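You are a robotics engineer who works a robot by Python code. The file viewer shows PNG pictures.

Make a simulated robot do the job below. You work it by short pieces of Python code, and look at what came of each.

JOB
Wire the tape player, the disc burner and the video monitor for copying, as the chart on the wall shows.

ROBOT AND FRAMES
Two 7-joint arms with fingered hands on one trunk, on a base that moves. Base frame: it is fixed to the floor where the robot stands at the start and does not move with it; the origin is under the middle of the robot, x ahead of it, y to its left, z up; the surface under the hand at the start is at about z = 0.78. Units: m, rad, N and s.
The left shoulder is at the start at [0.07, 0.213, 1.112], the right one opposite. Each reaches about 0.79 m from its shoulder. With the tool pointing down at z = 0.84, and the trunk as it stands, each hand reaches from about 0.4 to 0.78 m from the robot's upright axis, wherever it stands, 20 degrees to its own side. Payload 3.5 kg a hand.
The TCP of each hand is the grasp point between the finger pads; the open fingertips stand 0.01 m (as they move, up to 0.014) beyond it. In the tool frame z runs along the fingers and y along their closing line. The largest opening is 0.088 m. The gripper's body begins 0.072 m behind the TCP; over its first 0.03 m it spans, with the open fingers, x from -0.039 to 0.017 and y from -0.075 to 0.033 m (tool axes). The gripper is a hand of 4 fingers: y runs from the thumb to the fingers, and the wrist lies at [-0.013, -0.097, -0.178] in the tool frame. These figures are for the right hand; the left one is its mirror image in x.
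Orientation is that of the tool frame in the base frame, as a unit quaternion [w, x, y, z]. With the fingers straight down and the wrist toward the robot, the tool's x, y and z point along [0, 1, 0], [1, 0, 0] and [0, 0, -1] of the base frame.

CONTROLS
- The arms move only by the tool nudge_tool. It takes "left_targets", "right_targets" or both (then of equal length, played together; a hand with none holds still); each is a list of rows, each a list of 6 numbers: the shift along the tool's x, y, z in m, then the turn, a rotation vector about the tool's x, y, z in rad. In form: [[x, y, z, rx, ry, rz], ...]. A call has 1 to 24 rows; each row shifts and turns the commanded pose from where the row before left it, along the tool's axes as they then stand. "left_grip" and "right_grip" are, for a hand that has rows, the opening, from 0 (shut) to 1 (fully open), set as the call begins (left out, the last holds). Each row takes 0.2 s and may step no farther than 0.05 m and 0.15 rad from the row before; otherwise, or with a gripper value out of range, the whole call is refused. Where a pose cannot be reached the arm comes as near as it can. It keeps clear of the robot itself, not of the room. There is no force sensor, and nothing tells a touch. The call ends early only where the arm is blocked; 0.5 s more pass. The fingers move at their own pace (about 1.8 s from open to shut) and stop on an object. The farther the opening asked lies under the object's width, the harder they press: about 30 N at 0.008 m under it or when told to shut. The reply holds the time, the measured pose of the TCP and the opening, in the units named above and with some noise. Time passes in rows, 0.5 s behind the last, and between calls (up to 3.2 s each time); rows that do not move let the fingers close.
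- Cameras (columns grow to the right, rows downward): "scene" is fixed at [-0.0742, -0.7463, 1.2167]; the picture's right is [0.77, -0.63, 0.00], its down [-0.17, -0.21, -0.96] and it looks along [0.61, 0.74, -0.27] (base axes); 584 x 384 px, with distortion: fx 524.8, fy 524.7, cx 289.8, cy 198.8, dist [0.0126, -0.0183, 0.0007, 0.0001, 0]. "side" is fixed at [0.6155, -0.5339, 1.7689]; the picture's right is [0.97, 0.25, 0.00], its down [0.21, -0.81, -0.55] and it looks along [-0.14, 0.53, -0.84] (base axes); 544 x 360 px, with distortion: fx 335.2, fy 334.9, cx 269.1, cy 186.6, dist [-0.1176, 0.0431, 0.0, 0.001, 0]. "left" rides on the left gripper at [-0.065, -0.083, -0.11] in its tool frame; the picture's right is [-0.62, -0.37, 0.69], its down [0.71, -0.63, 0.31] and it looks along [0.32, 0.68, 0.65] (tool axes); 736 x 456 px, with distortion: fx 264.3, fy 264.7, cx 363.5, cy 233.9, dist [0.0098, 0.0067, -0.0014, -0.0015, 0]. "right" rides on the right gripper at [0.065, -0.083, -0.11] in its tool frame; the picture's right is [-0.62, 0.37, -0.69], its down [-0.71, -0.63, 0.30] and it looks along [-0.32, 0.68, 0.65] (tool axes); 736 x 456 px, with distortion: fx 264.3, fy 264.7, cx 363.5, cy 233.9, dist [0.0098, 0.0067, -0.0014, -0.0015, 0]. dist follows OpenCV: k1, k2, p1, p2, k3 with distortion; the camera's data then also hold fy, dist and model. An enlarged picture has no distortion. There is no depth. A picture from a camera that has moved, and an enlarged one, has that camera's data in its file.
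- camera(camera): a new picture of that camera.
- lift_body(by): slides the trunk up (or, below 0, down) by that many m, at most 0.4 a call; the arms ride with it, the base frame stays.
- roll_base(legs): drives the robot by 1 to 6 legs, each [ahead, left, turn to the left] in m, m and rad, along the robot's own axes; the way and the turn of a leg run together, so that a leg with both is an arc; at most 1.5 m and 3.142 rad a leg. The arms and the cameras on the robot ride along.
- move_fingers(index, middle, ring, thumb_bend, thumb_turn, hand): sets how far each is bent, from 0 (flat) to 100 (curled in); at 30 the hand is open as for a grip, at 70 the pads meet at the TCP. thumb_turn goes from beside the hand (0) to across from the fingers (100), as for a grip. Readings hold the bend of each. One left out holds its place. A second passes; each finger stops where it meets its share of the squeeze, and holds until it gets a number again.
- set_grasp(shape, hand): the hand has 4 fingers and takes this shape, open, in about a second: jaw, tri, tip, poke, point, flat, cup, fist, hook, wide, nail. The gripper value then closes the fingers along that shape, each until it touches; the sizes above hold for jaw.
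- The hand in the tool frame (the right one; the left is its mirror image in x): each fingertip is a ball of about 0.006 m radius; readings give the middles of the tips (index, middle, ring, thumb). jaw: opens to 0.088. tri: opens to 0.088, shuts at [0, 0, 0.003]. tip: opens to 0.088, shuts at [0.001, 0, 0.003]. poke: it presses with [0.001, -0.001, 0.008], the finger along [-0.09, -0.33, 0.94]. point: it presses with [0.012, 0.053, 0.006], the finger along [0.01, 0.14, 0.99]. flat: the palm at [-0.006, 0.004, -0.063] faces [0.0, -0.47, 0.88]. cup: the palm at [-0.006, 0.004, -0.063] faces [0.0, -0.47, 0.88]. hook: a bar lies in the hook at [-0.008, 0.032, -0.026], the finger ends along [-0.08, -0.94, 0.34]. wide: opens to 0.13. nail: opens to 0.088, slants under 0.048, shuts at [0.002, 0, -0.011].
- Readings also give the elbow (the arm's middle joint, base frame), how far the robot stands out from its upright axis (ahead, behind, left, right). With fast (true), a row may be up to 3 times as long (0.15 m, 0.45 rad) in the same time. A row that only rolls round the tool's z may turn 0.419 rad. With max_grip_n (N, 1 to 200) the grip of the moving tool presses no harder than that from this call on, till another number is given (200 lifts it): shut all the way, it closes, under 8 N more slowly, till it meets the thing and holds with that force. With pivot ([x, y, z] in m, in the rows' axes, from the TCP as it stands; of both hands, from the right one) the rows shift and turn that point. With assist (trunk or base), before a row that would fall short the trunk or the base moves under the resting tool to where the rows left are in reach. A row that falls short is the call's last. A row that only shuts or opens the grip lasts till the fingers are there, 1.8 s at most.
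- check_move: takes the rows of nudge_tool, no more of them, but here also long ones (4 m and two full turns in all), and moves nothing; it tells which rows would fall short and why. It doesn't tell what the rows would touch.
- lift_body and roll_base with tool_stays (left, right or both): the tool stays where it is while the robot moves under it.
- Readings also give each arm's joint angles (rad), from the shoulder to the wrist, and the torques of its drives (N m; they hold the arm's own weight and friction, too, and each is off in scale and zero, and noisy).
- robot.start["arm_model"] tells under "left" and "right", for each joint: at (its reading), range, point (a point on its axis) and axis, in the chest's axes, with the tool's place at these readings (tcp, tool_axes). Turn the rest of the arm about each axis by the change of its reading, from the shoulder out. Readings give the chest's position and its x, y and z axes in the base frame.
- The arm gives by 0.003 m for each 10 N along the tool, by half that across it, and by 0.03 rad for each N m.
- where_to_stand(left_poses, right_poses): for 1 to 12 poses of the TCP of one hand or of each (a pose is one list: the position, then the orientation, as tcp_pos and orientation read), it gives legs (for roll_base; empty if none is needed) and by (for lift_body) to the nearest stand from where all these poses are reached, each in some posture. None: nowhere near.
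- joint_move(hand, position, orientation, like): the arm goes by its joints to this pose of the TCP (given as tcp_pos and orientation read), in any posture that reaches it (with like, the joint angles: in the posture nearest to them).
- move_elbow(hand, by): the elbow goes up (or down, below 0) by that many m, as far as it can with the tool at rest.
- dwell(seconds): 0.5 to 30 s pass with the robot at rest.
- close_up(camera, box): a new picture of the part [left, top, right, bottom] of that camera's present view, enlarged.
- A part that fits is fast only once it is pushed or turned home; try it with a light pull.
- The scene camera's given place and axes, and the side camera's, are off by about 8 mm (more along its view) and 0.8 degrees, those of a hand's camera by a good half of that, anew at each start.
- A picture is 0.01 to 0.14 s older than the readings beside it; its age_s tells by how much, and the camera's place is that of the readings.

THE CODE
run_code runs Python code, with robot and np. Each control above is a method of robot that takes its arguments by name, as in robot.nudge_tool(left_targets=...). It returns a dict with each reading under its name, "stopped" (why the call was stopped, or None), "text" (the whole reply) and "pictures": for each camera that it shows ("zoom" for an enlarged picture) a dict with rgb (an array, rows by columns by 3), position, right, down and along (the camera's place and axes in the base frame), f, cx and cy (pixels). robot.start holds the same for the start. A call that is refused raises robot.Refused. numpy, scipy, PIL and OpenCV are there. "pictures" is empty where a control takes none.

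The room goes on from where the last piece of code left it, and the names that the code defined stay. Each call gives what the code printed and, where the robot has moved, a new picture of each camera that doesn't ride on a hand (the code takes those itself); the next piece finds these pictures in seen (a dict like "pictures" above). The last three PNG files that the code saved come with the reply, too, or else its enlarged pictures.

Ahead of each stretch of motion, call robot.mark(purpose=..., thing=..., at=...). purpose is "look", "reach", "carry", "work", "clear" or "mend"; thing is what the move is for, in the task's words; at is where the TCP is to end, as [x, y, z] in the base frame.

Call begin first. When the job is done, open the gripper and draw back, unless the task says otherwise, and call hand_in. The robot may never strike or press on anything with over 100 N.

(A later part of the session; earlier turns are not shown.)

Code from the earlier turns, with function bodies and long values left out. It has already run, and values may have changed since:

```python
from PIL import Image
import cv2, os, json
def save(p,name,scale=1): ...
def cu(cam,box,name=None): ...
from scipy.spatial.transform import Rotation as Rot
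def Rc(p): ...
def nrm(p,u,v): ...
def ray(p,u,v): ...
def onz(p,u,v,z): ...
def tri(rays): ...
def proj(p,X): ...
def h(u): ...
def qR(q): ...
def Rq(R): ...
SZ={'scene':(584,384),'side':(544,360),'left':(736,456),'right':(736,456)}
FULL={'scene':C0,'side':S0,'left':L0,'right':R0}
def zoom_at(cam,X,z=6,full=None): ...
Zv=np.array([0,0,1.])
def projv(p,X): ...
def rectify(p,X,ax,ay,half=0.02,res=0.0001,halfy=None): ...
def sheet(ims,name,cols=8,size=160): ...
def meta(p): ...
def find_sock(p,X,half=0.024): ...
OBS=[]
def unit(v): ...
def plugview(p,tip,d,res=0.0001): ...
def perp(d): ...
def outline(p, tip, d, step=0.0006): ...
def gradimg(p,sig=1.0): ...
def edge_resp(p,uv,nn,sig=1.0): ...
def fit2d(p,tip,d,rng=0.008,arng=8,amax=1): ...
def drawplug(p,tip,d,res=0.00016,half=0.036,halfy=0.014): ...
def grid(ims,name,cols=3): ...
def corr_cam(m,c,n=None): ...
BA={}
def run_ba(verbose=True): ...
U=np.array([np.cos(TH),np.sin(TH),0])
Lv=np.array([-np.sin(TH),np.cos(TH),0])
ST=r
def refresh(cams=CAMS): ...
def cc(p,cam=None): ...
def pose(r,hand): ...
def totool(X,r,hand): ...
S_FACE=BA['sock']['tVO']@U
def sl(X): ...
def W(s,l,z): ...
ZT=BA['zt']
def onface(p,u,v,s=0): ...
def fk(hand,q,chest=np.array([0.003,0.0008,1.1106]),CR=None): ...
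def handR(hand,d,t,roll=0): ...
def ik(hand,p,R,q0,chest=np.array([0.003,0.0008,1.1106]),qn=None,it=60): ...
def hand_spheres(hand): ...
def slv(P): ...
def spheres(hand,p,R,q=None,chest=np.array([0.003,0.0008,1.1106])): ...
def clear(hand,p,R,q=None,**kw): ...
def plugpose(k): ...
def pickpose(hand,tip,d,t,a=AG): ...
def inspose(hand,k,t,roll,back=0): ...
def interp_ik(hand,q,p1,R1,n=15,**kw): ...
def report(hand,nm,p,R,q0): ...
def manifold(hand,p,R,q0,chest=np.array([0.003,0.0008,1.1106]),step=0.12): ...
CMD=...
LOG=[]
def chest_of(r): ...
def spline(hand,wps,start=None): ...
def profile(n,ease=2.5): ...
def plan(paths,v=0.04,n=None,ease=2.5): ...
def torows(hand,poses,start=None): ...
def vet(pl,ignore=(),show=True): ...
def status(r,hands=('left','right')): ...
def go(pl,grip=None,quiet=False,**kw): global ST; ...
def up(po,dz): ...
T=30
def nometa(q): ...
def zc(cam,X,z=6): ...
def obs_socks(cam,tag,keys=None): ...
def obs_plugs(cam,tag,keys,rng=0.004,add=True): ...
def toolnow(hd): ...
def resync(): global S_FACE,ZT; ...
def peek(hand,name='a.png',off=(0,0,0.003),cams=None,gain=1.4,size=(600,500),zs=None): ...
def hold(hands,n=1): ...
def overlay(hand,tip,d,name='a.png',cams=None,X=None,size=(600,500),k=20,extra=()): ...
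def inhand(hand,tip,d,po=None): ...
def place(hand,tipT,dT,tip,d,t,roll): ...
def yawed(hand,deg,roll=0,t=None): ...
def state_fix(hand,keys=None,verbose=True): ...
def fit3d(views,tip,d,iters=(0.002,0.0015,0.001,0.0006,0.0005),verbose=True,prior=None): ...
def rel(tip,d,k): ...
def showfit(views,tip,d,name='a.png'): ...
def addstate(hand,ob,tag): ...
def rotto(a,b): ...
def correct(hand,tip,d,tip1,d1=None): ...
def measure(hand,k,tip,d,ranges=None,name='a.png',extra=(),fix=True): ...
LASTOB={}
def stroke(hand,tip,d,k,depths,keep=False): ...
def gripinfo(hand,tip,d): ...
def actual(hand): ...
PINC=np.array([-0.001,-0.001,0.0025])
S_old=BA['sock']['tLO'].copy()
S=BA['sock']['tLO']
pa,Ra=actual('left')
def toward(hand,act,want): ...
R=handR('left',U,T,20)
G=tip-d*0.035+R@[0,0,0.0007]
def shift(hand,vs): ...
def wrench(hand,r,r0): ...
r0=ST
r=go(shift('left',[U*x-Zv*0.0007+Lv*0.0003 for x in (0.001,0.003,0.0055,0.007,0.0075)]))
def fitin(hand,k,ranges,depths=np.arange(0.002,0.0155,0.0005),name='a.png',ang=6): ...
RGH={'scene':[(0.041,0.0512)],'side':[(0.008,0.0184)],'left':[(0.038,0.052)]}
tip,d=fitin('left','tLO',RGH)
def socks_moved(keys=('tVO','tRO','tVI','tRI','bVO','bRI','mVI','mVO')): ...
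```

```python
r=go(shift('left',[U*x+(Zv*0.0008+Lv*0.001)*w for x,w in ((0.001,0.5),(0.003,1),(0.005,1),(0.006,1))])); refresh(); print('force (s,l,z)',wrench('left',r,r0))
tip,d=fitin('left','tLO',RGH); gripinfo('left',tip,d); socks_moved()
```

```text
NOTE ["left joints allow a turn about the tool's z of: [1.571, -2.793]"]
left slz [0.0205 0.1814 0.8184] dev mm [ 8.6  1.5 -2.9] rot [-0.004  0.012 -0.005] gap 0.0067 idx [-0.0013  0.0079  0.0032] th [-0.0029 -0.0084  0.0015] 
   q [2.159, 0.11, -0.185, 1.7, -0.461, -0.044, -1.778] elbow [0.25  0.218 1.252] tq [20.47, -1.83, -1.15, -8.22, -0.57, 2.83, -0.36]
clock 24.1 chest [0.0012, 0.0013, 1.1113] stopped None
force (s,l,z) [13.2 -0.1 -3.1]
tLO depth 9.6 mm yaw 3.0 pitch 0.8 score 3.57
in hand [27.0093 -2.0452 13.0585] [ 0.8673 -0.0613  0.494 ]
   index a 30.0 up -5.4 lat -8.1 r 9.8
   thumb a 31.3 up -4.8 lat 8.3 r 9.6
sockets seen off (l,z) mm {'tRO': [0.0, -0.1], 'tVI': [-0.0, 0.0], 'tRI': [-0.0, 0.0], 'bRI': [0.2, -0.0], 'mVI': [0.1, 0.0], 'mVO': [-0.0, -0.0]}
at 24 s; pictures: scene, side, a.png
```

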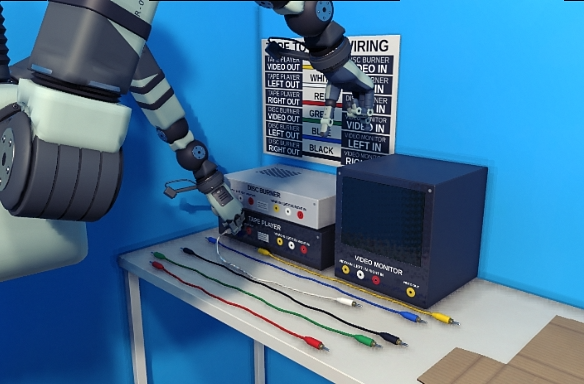

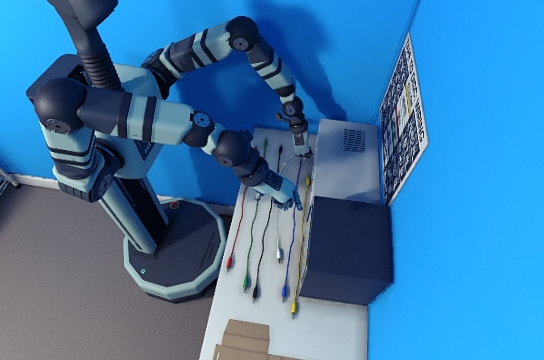

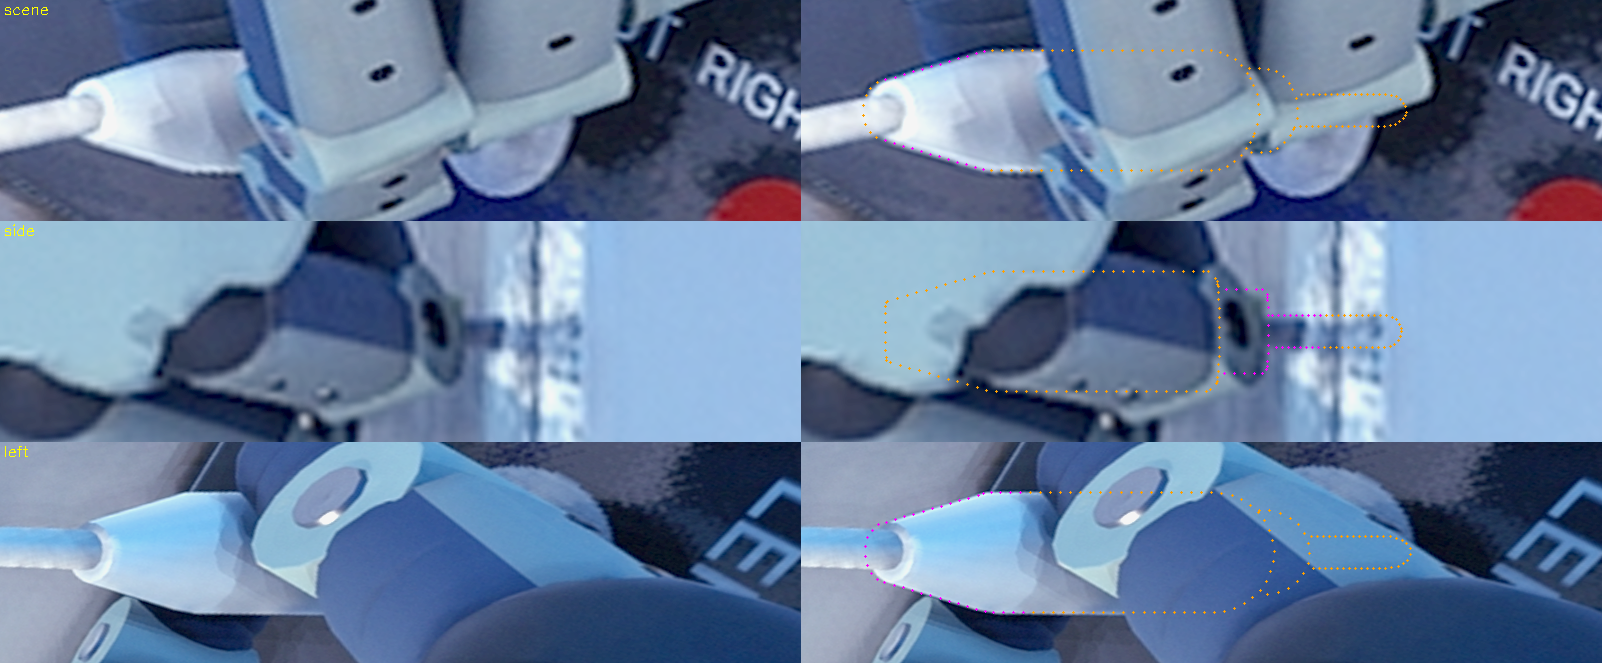

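```python
r=go(shift('left',[-U*x-(Zv*0.0025-Lv*0.001)*w for x,w in ((0.002,0.3),(0.0055,0.8),(0.0072,1))])); refresh(); print('force (s,l,z)',wrench('left',r,r0))
tip,d=fitin('left','tLO',RGH); gripinfo('left',tip,d)
```

```text
NOTE ["left joints allow a turn about the tool's z of: [1.571, -2.793]"]
left slz [0.0219 0.185  0.8122] dev mm [ 2.7  4.1 -6.6] rot [ 0.     0.005 -0.003] gap 0.0062 idx [-0.0018  0.0014 -0.0003] th [-0.0012 -0.0032 -0.0004] 
   q [2.157, 0.113, -0.19, 1.723, -0.461, -0.012, -1.796] elbow [0.247 0.214 1.249] tq [21.12, -2.61, 0.22, -4.63, -2.05, 1.36, -0.15]
clock 25.2 chest [0.0058, 0.0028, 1.1114] stopped None
force (s,l,z) [  1.6   2.6 -11.5]
tLO depth 9.5 mm yaw 2.8 pitch -4.8 score 3.17
in hand [31.0709  0.2359  8.2206] [ 0.819  -0.0198  0.5734]
   index a 31.8 up -11.9 lat -0.5 r 11.9
   thumb a 31.3 up -11.4 lat 4.1 r 12.1
at 25 s; pictures: scene, side, a.png
```

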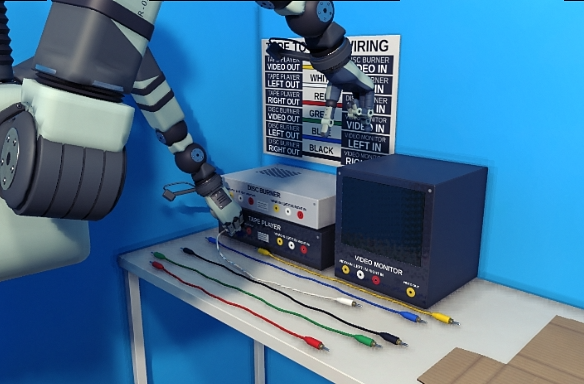

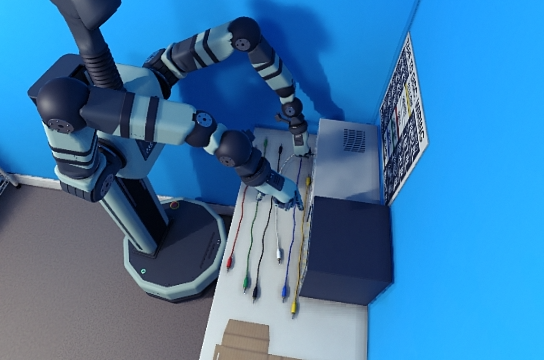

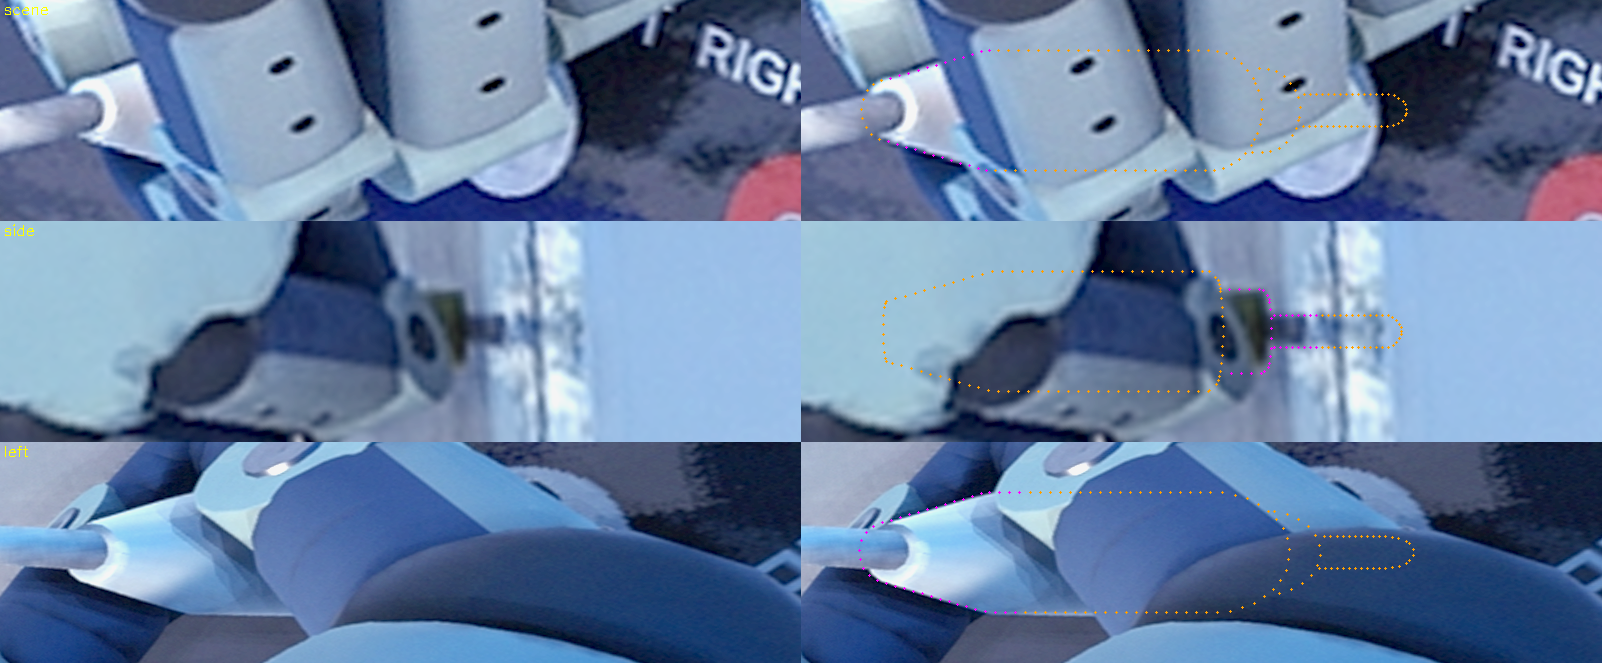

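```python
robot.mark(purpose='mend',thing='white lead in tape player LEFT OUT',at=[float(x) for x in S-U*0.033])
OFFL=W(0.0015,0.0,-0.0003)-W(0,0,0)
R=CMD['left'][1]; G=S+U*0.0095-U*0.040; tg=(G-R@PINC-OFFL,R); print(sl(tg[0]),sl(CMD['left'][0]))
pl={'left':hold(['left'],3)['left']+plan({'left':[tg]},v=0.006)['left']}
r=go(pl,grip={'left':0.21}); refresh(); print('force (s,l,z)',wrench('left',r,r0))
tip,d=fitin('left','tLO',{'scene':[(0.008,0.02),(0.044,0.0512)],'side':[(0.008,0.02)],'left':[(0.034,0.052)]}); gripinfo('left',tip,d); overlay('left',tip,d,'b.png')
```

```text
[0.0293 0.1789 0.8231] [0.0192 0.1809 0.8188]
NOTE ["left joints allow a turn about the tool's z of: [1.396, -2.618]"]
left slz [0.03   0.1796 0.8227] dev mm [ 0.7  0.7 -0.4] rot [ 0.    -0.001 -0.004] gap 0.0206 idx [0.0001 0.0168 0.0025] th [ 0.0005 -0.0156  0.0021] 
   q [2.194, 0.103, -0.192, 1.773, -0.464, 0.007, -1.801] elbow [0.255 0.212 1.255] tq [15.49, -1.96, -1.49, -1.8, -0.67, 0.29, -0.03]
clock 27.3 chest [0.003, 0.0001, 1.1105] stopped None
force (s,l,z) [ 0.2 -0.3 -0.8]
tLO depth 9.2 mm yaw 1.0 pitch -0.5 score 2.80
in hand [33.3209 -0.9261 21.7838] [ 0.8573 -0.0155  0.5145]
   index a 38.7 up -0.6 lat -17.1 r 17.1
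   thumb a 38.0 up -0.0 lat 15.3 r 15.3
at 27 s; pictures: scene, side, a.png, b.png
```

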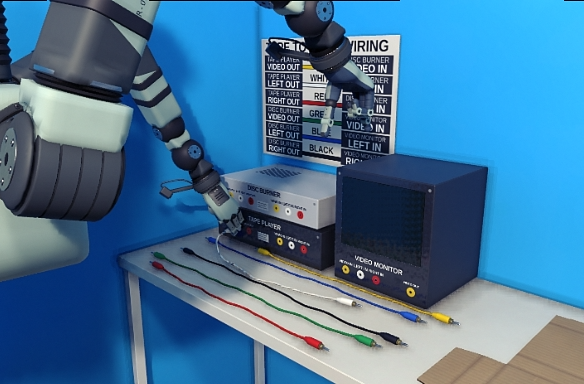

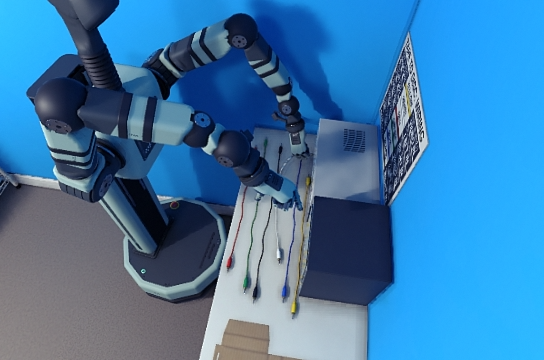

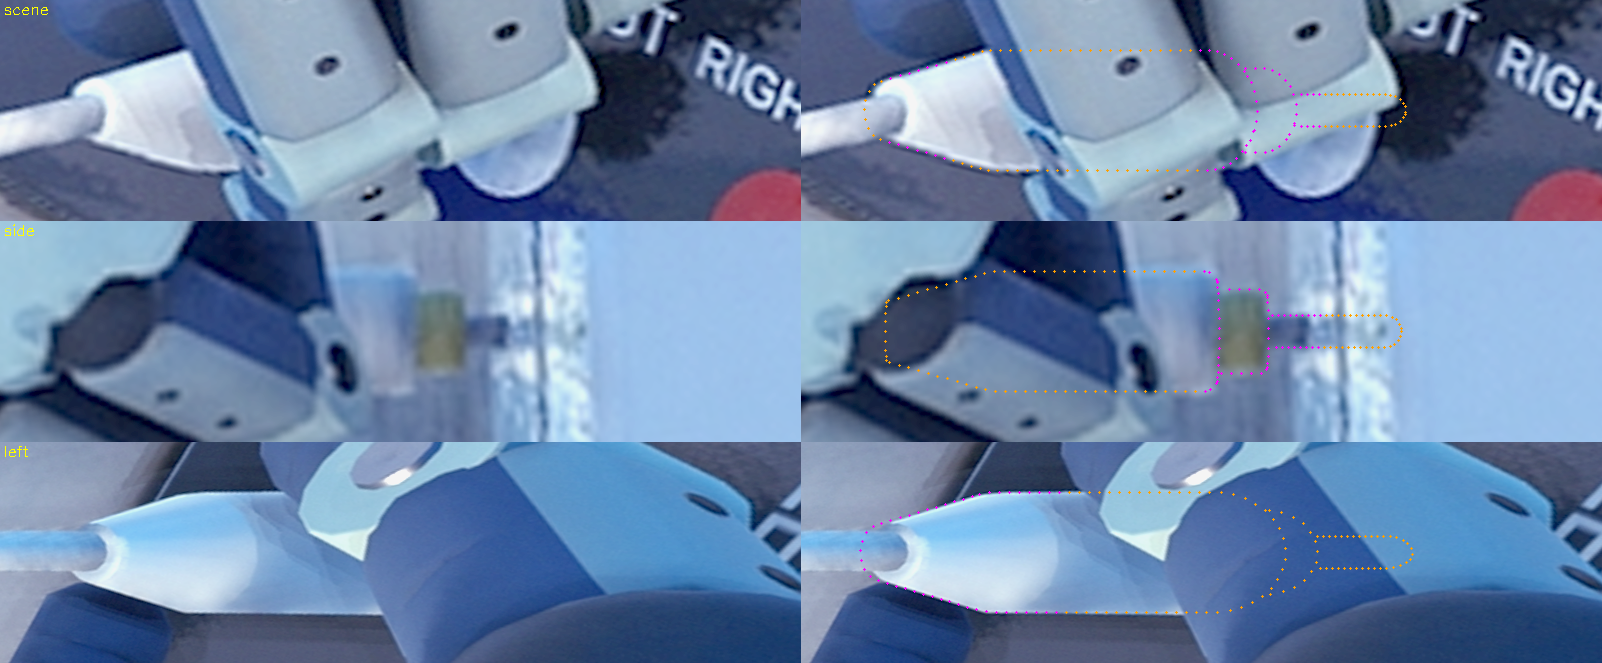

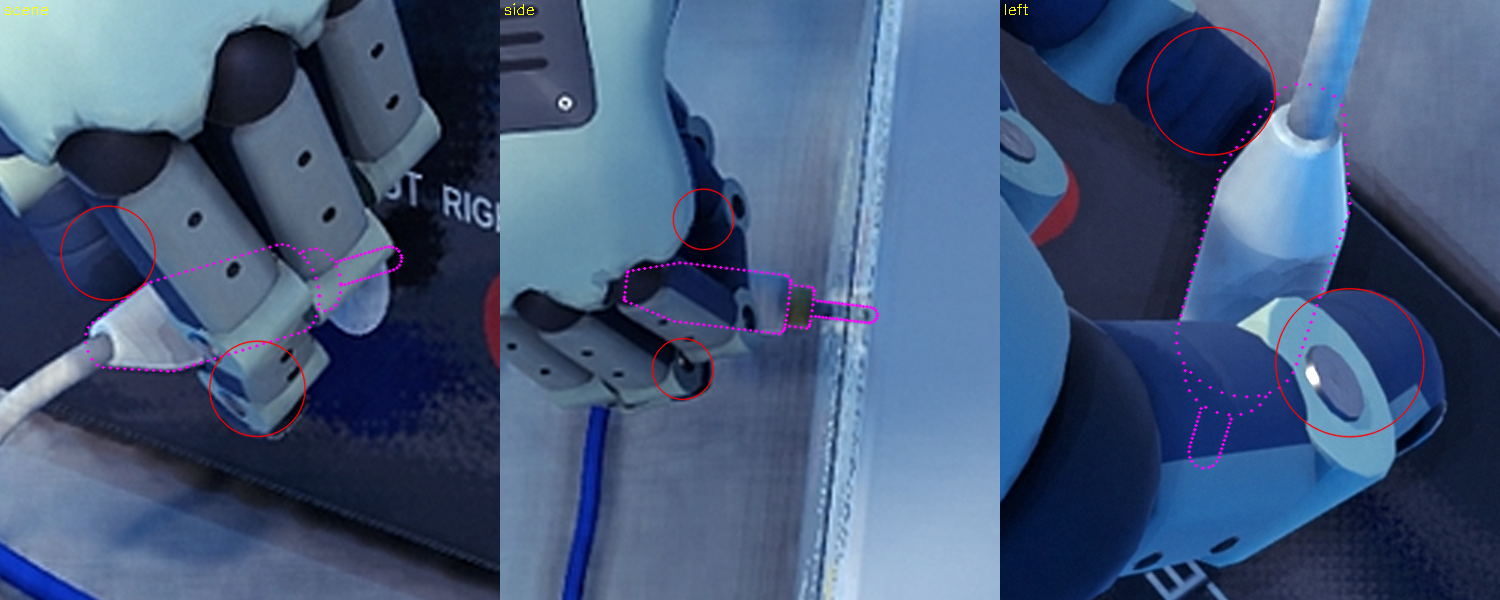

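```python
robot.mark(purpose='work',thing='white lead into tape player LEFT OUT',at=[float(x) for x in S-U*0.024])
r=go(shift('left',[Zv*0.001+Lv*0.0005+U*0.0005]*2),grip={'left':0.0},quiet=True); r1=r; refresh(); print(r['left_finger_gap'],'force',wrench('left',r,r0))
RG2={'scene':[(0.044,0.0512)],'side':[(0.008,0.02)],'left':[(0.042,0.052)]}
tip,d=fitin('left','tLO',RG2); gripinfo('left',tip,d)
```

```text
NOTE ["left joints allow a turn about the tool's z of: [1.396, -1.571]"]
0.0076 force [ 0.2 -0.5 -0.8]
tLO depth 9.2 mm yaw 0.0 pitch -0.2 score 3.76
in hand [33.0131 -0.3227 22.6516] [ 0.863  -0.0016  0.5052]
   index a 38.0 up -0.4 lat -12.6 r 12.6
   thumb a 38.5 up 0.9 lat 10.5 r 10.6
at 28 s; pictures: scene, side, a.png
```

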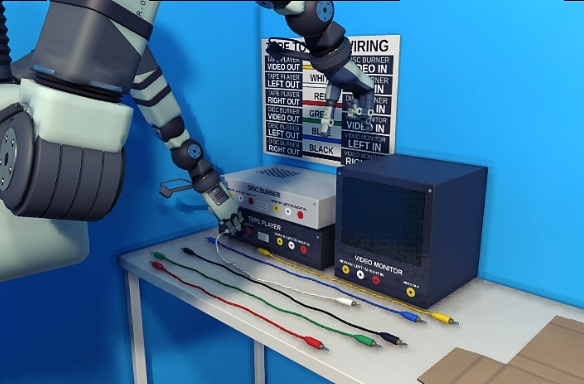

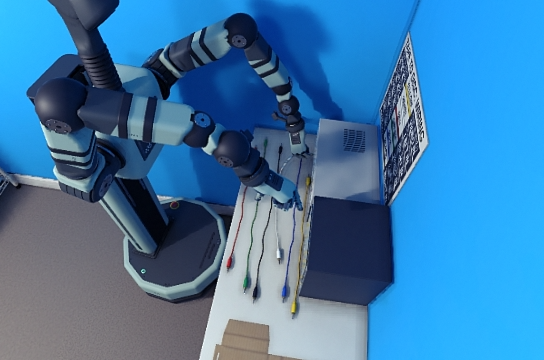

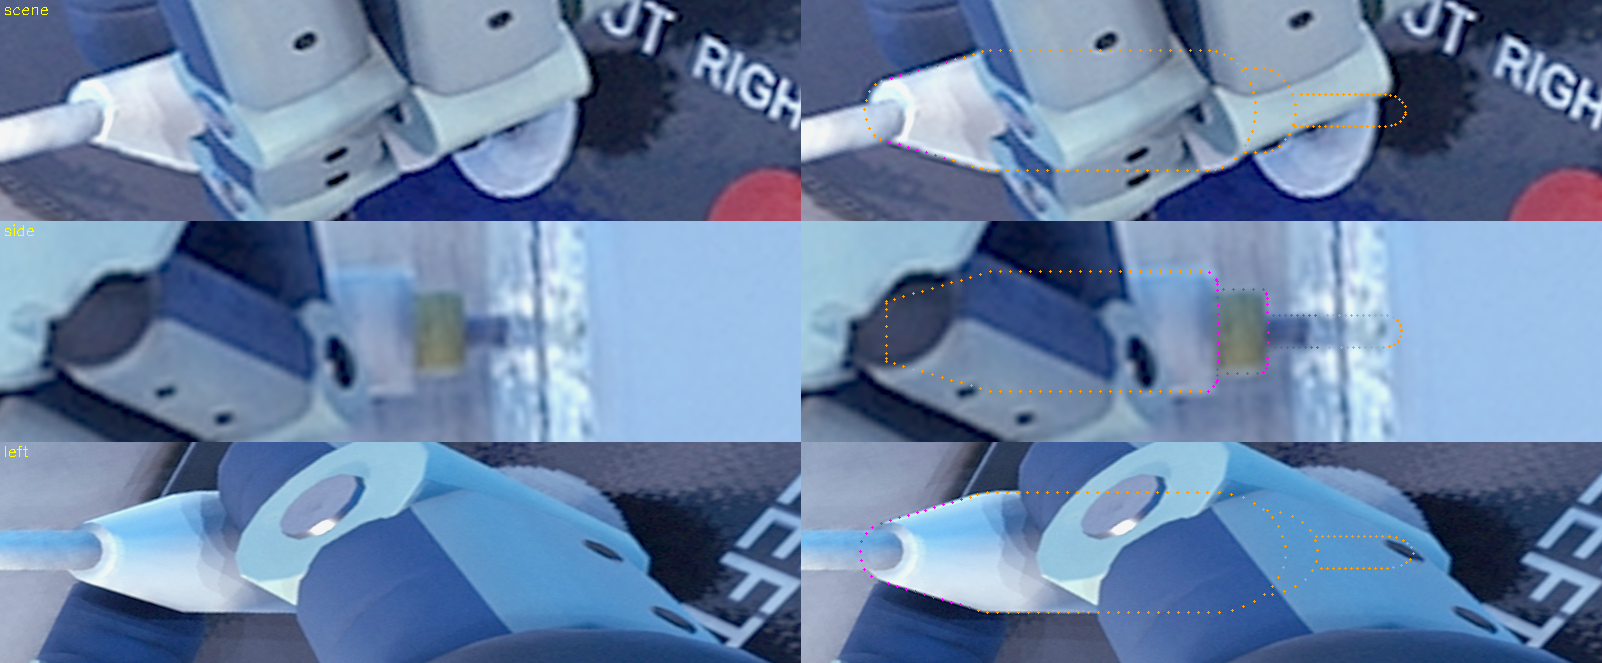

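```python
r=go(shift('left',[U*x+Zv*0.2*x for x in (0,0.002,0.005,0.008,0.010)])); refresh(); print('force (s,l,z)',wrench('left',r,r0))
tip,d=fitin('left','tLO',RG2); gripinfo('left',tip,d); socks_moved()
```

```text
NOTE ["left joints allow a turn about the tool's z of: [1.571, -1.571]"]
left slz [0.0273 0.1784 0.8252] dev mm [ 8.5 -1.  -0.9] rot [-0.004  0.008 -0.004] gap 0.0064 idx [-0.0012  0.0067  0.0039] th [-0.0032 -0.0082  0.0014] 
   q [2.187, 0.101, -0.188, 1.738, -0.463, -0.03, -1.78] elbow [0.255 0.214 1.255] tq [18.11, -0.54, -2.15, -6.97, 0.02, 2.27, -0.31]
clock 29.5 chest [0.0017, 0.0003, 1.111] stopped None
force (s,l,z) [11.7 -1.8  0.2]
tLO depth 9.6 mm yaw 1.2 pitch 1.8 score 3.43
in hand [29.2424 -2.0919 22.0556] [ 0.8796 -0.0373  0.4743]
   index a 35.7 up 1.5 lat -7.5 r 7.6
   thumb a 38.1 up 2.8 lat 7.5 r 8.0
sockets seen off (l,z) mm {'tRO': [-0.0, -0.1], 'tVI': [-0.1, 0.0], 'tRI': [-0.0, 0.0], 'bRI': [0.2, -0.0], 'mVI': [0.0, 0.0], 'mVO': [-0.0, -0.0]}
at 30 s; pictures: scene, side, a.png
```

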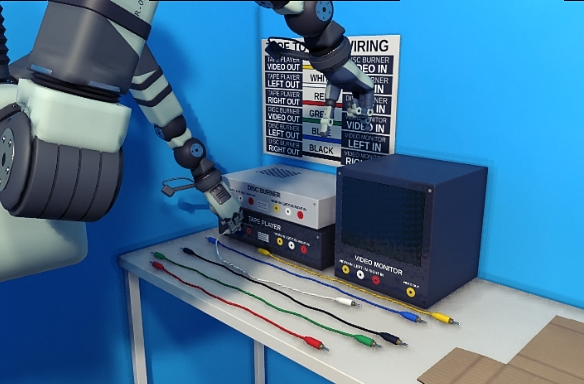

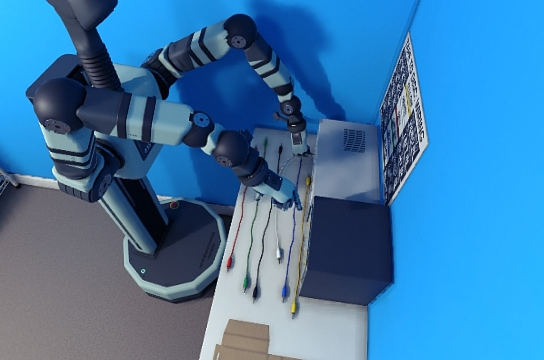

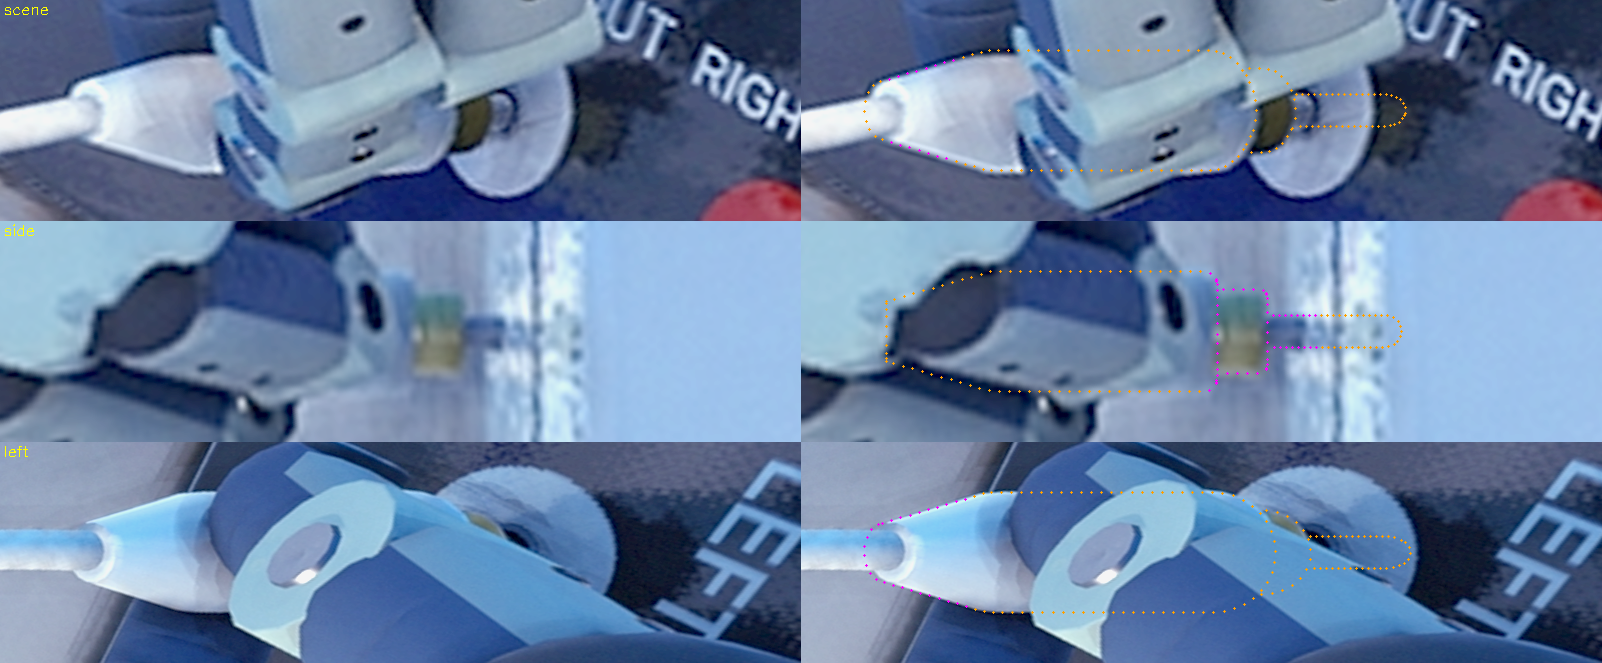

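```python
r=go(shift('left',[U*x-Zv*0.0003+Lv*0.0007 for x in (0.003,0.006)])); refresh(); print('force (s,l,z)',wrench('left',r,r0))
tip,d=fitin('left','tLO',RG2); gripinfo('left',tip,d); socks_moved()
```

```text
NOTE ["left joints allow a turn about the tool's z of: [1.571, -1.571]"]
left slz [0.0224 0.1768 0.8265] dev mm [ 9.6 -3.3  0.7] rot [-0.003  0.009 -0.008] gap 0.0065 idx [-0.0012  0.0067  0.0039] th [-0.0039 -0.0087  0.0012] 
   q [2.178, 0.105, -0.187, 1.71, -0.464, -0.049, -1.775] elbow [0.253 0.212 1.255] tq [18.48, -0.83, -2.6, -7.85, 0.41, 2.65, -0.32]
clock 30.3 chest [0.0013, 0.0001, 1.111] stopped None
force (s,l,z) [14.  -2.8  0.9]
tLO depth 13.7 mm yaw 1.0 pitch 1.8 score 3.54
in hand [28.1609 -1.8952 21.9769] [ 0.8807 -0.0349  0.4725]
   index a 34.7 up 2.0 lat -7.4 r 7.7
   thumb a 37.8 up 3.2 lat 8.1 r 8.7
sockets seen off (l,z) mm {'tRO': [-0.0, -0.1], 'tVI': [-0.1, 0.0], 'tRI': [-0.0, 0.0], 'bRI': [0.2, -0.0], 'mVI': [0.0, 0.0], 'mVO': [-0.0, -0.0]}
at 30 s; pictures: scene, side, a.png
```

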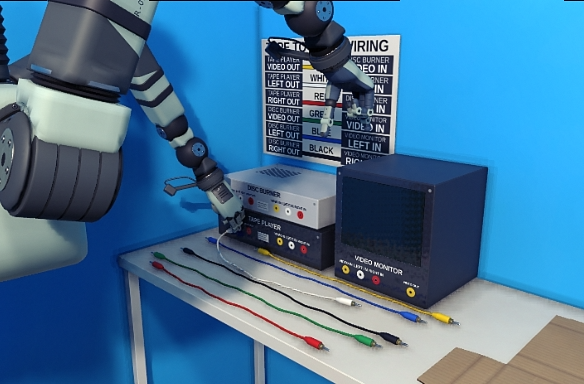

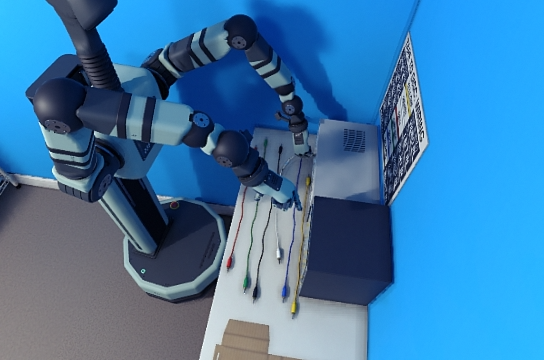

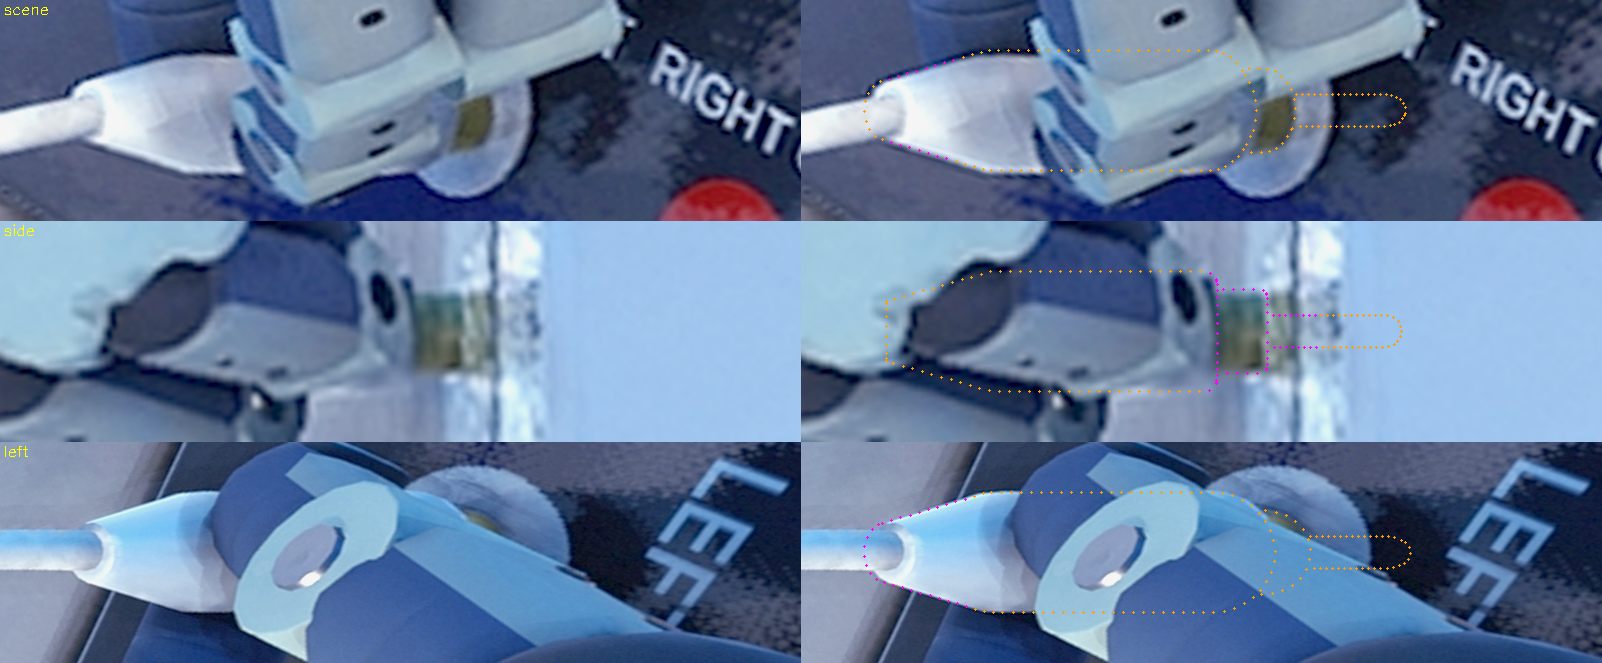

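```python
addstate('left',LASTOB['left'],'L5')
r=go(shift('left',[-U*x-(Zv*0.0022+Lv*0.0018)*x/0.0112 for x in (0.005,0.0095,0.0112)])); refresh(); print('force (s,l,z)',wrench('left',r,r0))
RG3={'scene':[(0.0135,0.02),(0.044,0.0512)],'side':[(0.0135,0.02)],'left':[(0.042,0.052)]}
tip,d=fitin('left','tLO',RG3); gripinfo('left',tip,d)
```

```text
NOTE ["left joints allow a turn about the tool's z of: [1.396, -1.571]"]
left slz [0.0253 0.1795 0.8244] dev mm [1.3 1.2 0.8] rot [-0.001 -0.003 -0.001] gap 0.0062 idx [-0.0012  0.0067  0.0039] th [-0.001  -0.008   0.0019] 
   q [2.19, 0.101, -0.19, 1.749, -0.464, -0.009, -1.789] elbow [0.257 0.209 1.256] tq [14.36, -1.02, -1.82, -0.47, -0.43, -0.24, 0.0]
clock 31.4 chest [0.004, 0.0003, 1.1099] stopped None
force (s,l,z) [-2.2 -1.1  0.1]
tLO depth 13.7 mm yaw 0.5 pitch 3.2 score 2.73
in hand [30.7921 -1.7183 22.3734] [ 0.8881 -0.0284  0.4589]
   index a 37.1 up 1.7 lat -7.4 r 7.6
   thumb a 37.4 up 3.6 lat 7.3 r 8.2
at 31 s; pictures: scene, side, a.png
```

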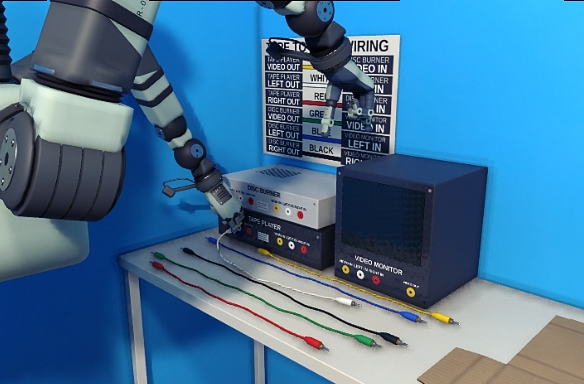

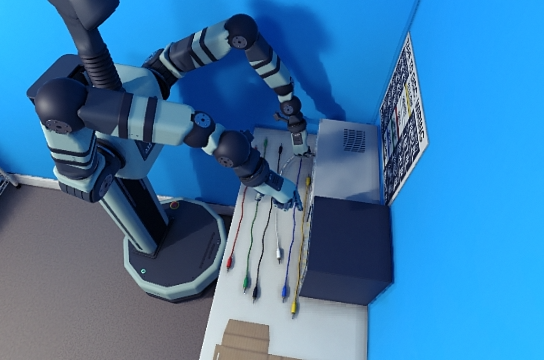

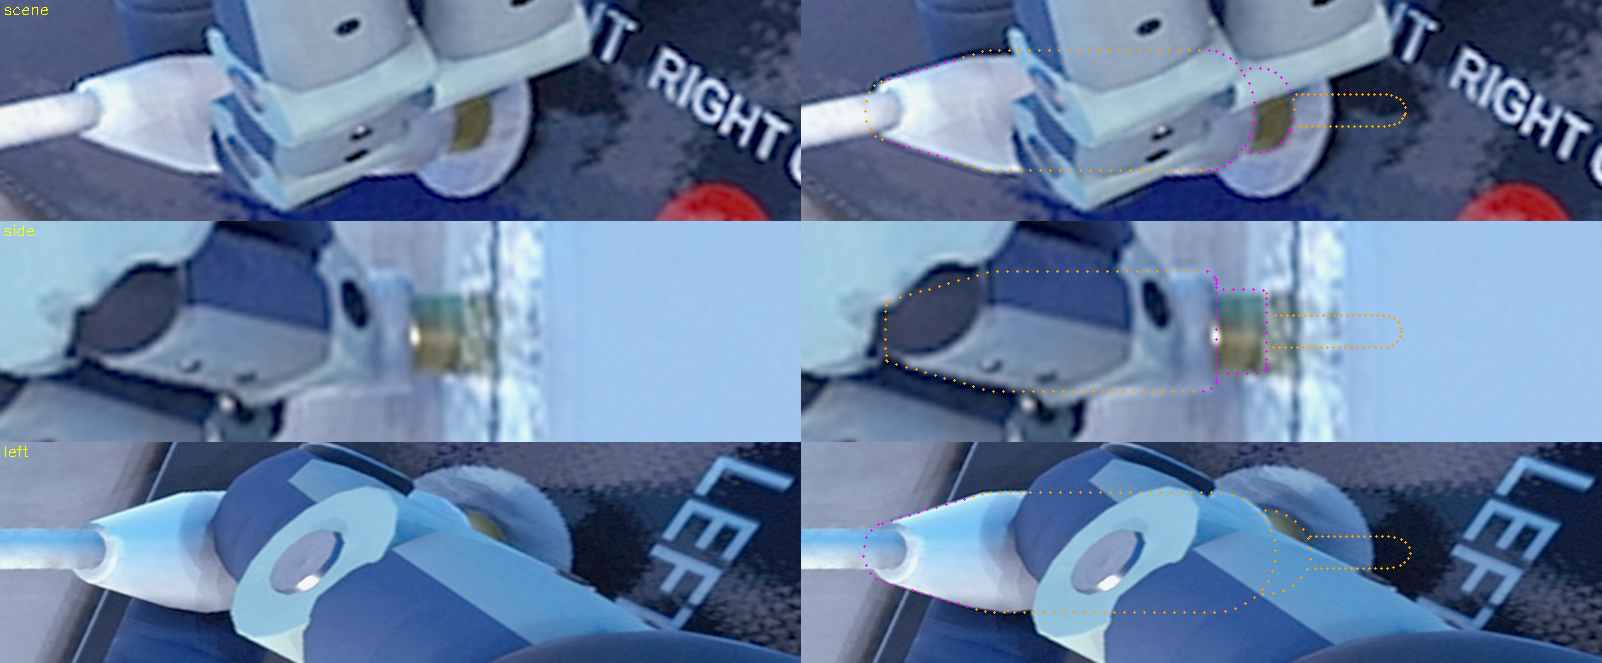

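```python
p,R=actual('left'); X=p+R@[-0.005,0.025,-0.025]
qa=zc('scene',X); qb=zc('left',X,3.2)
grid([(cv2.resize(np.clip(qa['rgb']*1.4,0,255).astype(np.uint8),None,fx=2,fy=2,interpolation=cv2.INTER_CUBIC)[85:685,284:884],'scene'),(np.clip(qb['rgb']*1.4,0,255).astype(np.uint8),'left')],'a.png',2)
def ortho(cam='side',name='b.png',s=(-0.02,0.26),l=(-0.46,0.33),res=0.0006,z=None,tiles=4):
    z=ZT+0.003 if z is None else z
    ls=np.arange(l[1],l[0],-res); ss=np.arange(s[0],s[1],res); out=np.zeros((len(ss),len(ls),3),np.uint8)
    f=cc(FULL[cam],cam); Wd,H=SZ[cam]
    for idx in np.array_split(np.arange(len(ls)),tiles):
        P=(S_FACE-ss)[:,None,None]*U+ls[idx][None,:,None]*Lv+z*Zv
        cs=np.array([proj(f,P[i,j]) for i in(0,-1) for j in(0,-1)]); lo=np.clip(cs.min(0)-4,0,[Wd-8,H-8]); hi=np.clip(cs.max(0)+4,8,[Wd,H])
        q=robot.close_up(camera=cam,box=[float(lo[0]),float(lo[1]),float(hi[0]),float(hi[1])])['pictures']['zoom']; q=cc(q,cam)
        uv=(projv(q,P)-0.5).astype(np.float32); out[:,idx]=cv2.remap(q['rgb'],uv[...,0],uv[...,1],cv2.INTER_CUBIC)
    out=(np.clip(out/255,0,1)**0.75*255).astype(np.uint8)
    for x in np.arange(-0.6,0.35,0.05):
        u=int(round((l[1]-x)/res)); cv2.line(out,(u,0),(u,8),(255,255,0),1); cv2.putText(out,'%.2f'%x,(u-18,22),0,0.4,(255,255,0),1)
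        for y in np.arange(0,0.26,0.05): cv2.drawMarker(out,(u,int(round((y-s[0])/res))),(255,255,0),0,5,1)
    if name: Image.fromarray(out).save(name)
    return out
Image.fromarray(np.vstack([ortho('side',None),ortho('scene',None)])).save('b.png')
```

```text
at 31 s; pictures: a.png, b.png
```

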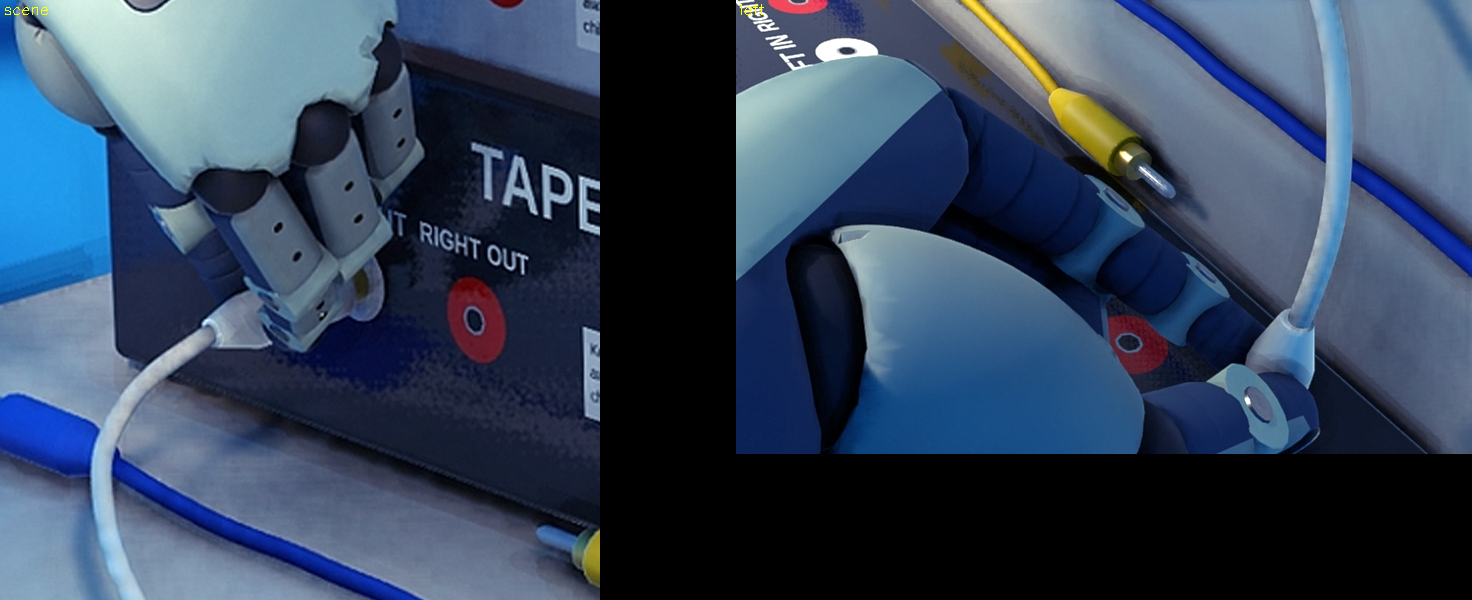

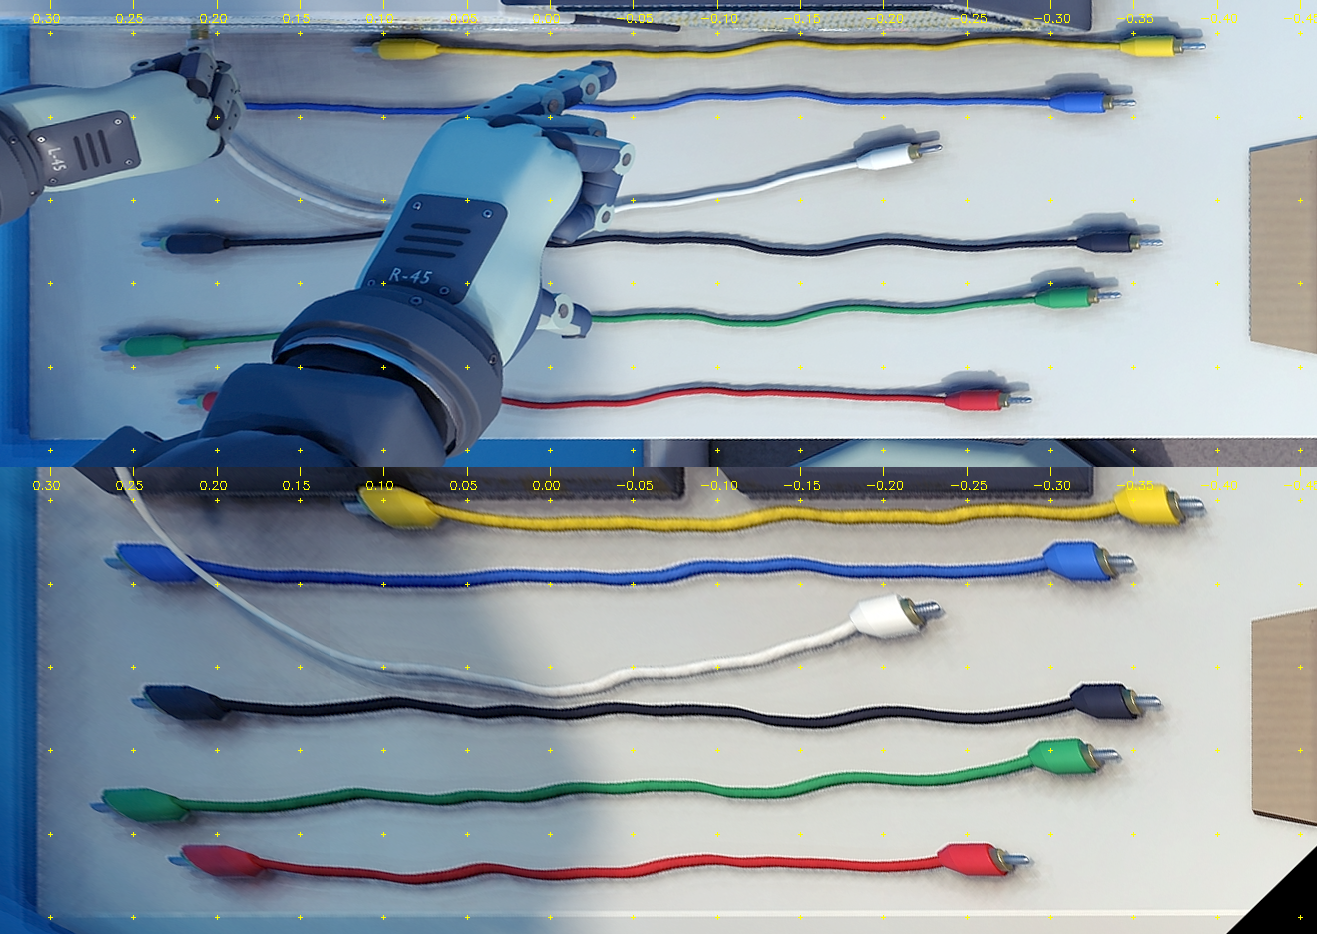

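```python
OBS[:]=[o for o in OBS]; run_ba(False); resync(); print('zt',ZT,BA['dev']['t'],np.degrees(BA['dev']['t'][3]))
TH=float(BA['dev']['t'][3]); U=np.array([np.cos(TH),np.sin(TH),0]); Lv=np.array([-np.sin(TH),np.cos(TH),0]); resync()
def dv(s,l,z): return -s*U+l*Lv+z*Zv
OFFP={'left':dv(0.0006,0.0009,0.0010)}
def pickp(hand,tip,d,t=30,a=0.037,roll=-7,dz=-0.0005):
    R=handR(hand,d,t,roll); G=tip-d*a; G[2]=ZT+0.006+dz
    return G-R@np.array([0,0,0.0027])-OFFP.get(hand,0),R
def seeplug(tip,d,cams=('scene','side'),rng=0.006,arng=6,name='a.png',ranges=None):
    """plug lying on the table: search in the first camera, then fit in all"""
    tip=np.array(tip,float); tip[2]=ZT+0.006; V=[]
    for cam in cams:
        X=tip-d*0.026; f=cc(FULL[cam],cam); dist=(X-f['position'])@f['along']; q=zc(cam,X,min(6,max(1.5,dist*22)))
        if q is None: continue
        if cam in('left','right'): q=state_fix(cam,verbose=False)[0](q)
        V.append((q,(ranges or {}).get(cam,[(0,0.052)]),1))
    Os=[]; best=np.zeros(3); c=tip-d*0.026; s=np.cross(Zv,d)
    for r_,st,ar,ast,sig in [(rng,0.0005,arng,2,1.5),(0.0008,0.0001,1.5,0.3,1.0)]:
        sc=[]; g=np.arange(-r_,r_+1e-9,st); G=np.stack(np.meshgrid(g,g),-1).reshape(-1,2)+best[:2]
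        for an in np.arange(-ar,ar+1e-6,ast)+best[2]:
            dd=d*np.cos(np.radians(an))+s*np.sin(np.radians(an)); tt=c+dd*0.026; e=0
            for q,a_,w in V:
                O=outline(q,tt,dd,0.001); O=O[np.any([(O[:,0]>=a)&(O[:,0]<=b) for a,b in a_],0)]; P=tt-O[:,:1]*dd+O[:,1:4]
                e=e+np.sqrt(edge_resp(q,projv(q,P[None]+(G[:,:1]*d+G[:,1:]*s)[:,None]),O[None,:,6:8],sig*(1 if q['cam'] in('scene','side') else 1.5))).mean(1)
            i=e.argmax(); sc.append((e[i],*G[i],an))
        bb=max(sc); best=np.array(bb[1:])
    an=np.radians(best[2]); dd=d*np.cos(an)+s*np.sin(an); tt=c+d*best[0]+s*best[1]+dd*0.026
    print('plug tip',sl(tt),'yaw %.1f'%np.degrees(np.arctan2(dd@Lv,dd@U)),'moved',(best*[1000,1000,1]).round(1),'score %.2f'%(bb[0]/len(V)))
    if name: showfit(V,tt,dd,name)
    return tt,dd
tipB,dB=seeplug(*plugpose('blue_L'),cams=('scene',),rng=0.003,arng=4)
pk=pickp('left',tipB,dB,20,0.030)
p0,R0_=CMD['left']
wps=[(p0+dv(0.014,0.004,0.02),R0_),(W(0.062,0.205,0.858),yawed('left',45,7,25)),(pk[0]+dv(0.006,0,0.045),pk[1]),pk]
pl=plan({'left':wps},v=0.035); pl={'left':hold(['left'],2)['left']+pl['left']}; vet(pl)
```

```text
zt 0.7807361496160047 [0.5776 0.2808 0.8206 0.1096 0.1759] 6.276825205045626
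plug tip [0.0422 0.2582 0.7867] yaw 89.4 moved [ 0.4 -0.2 -0.5] score 4.07
left 22 rows; ikerr 0.0000 q [ 2.06 -0.03  0.04  1.89  0.46  0.55  0.13] {'tape': (5, 3, 21), 'burner': (13, 10, 0), 'wallL': (28, 22, 4), 'table': (-3, 1, 21)} | ['every row is in reach']
at 31 s; pictures: scene, side, a.png
```

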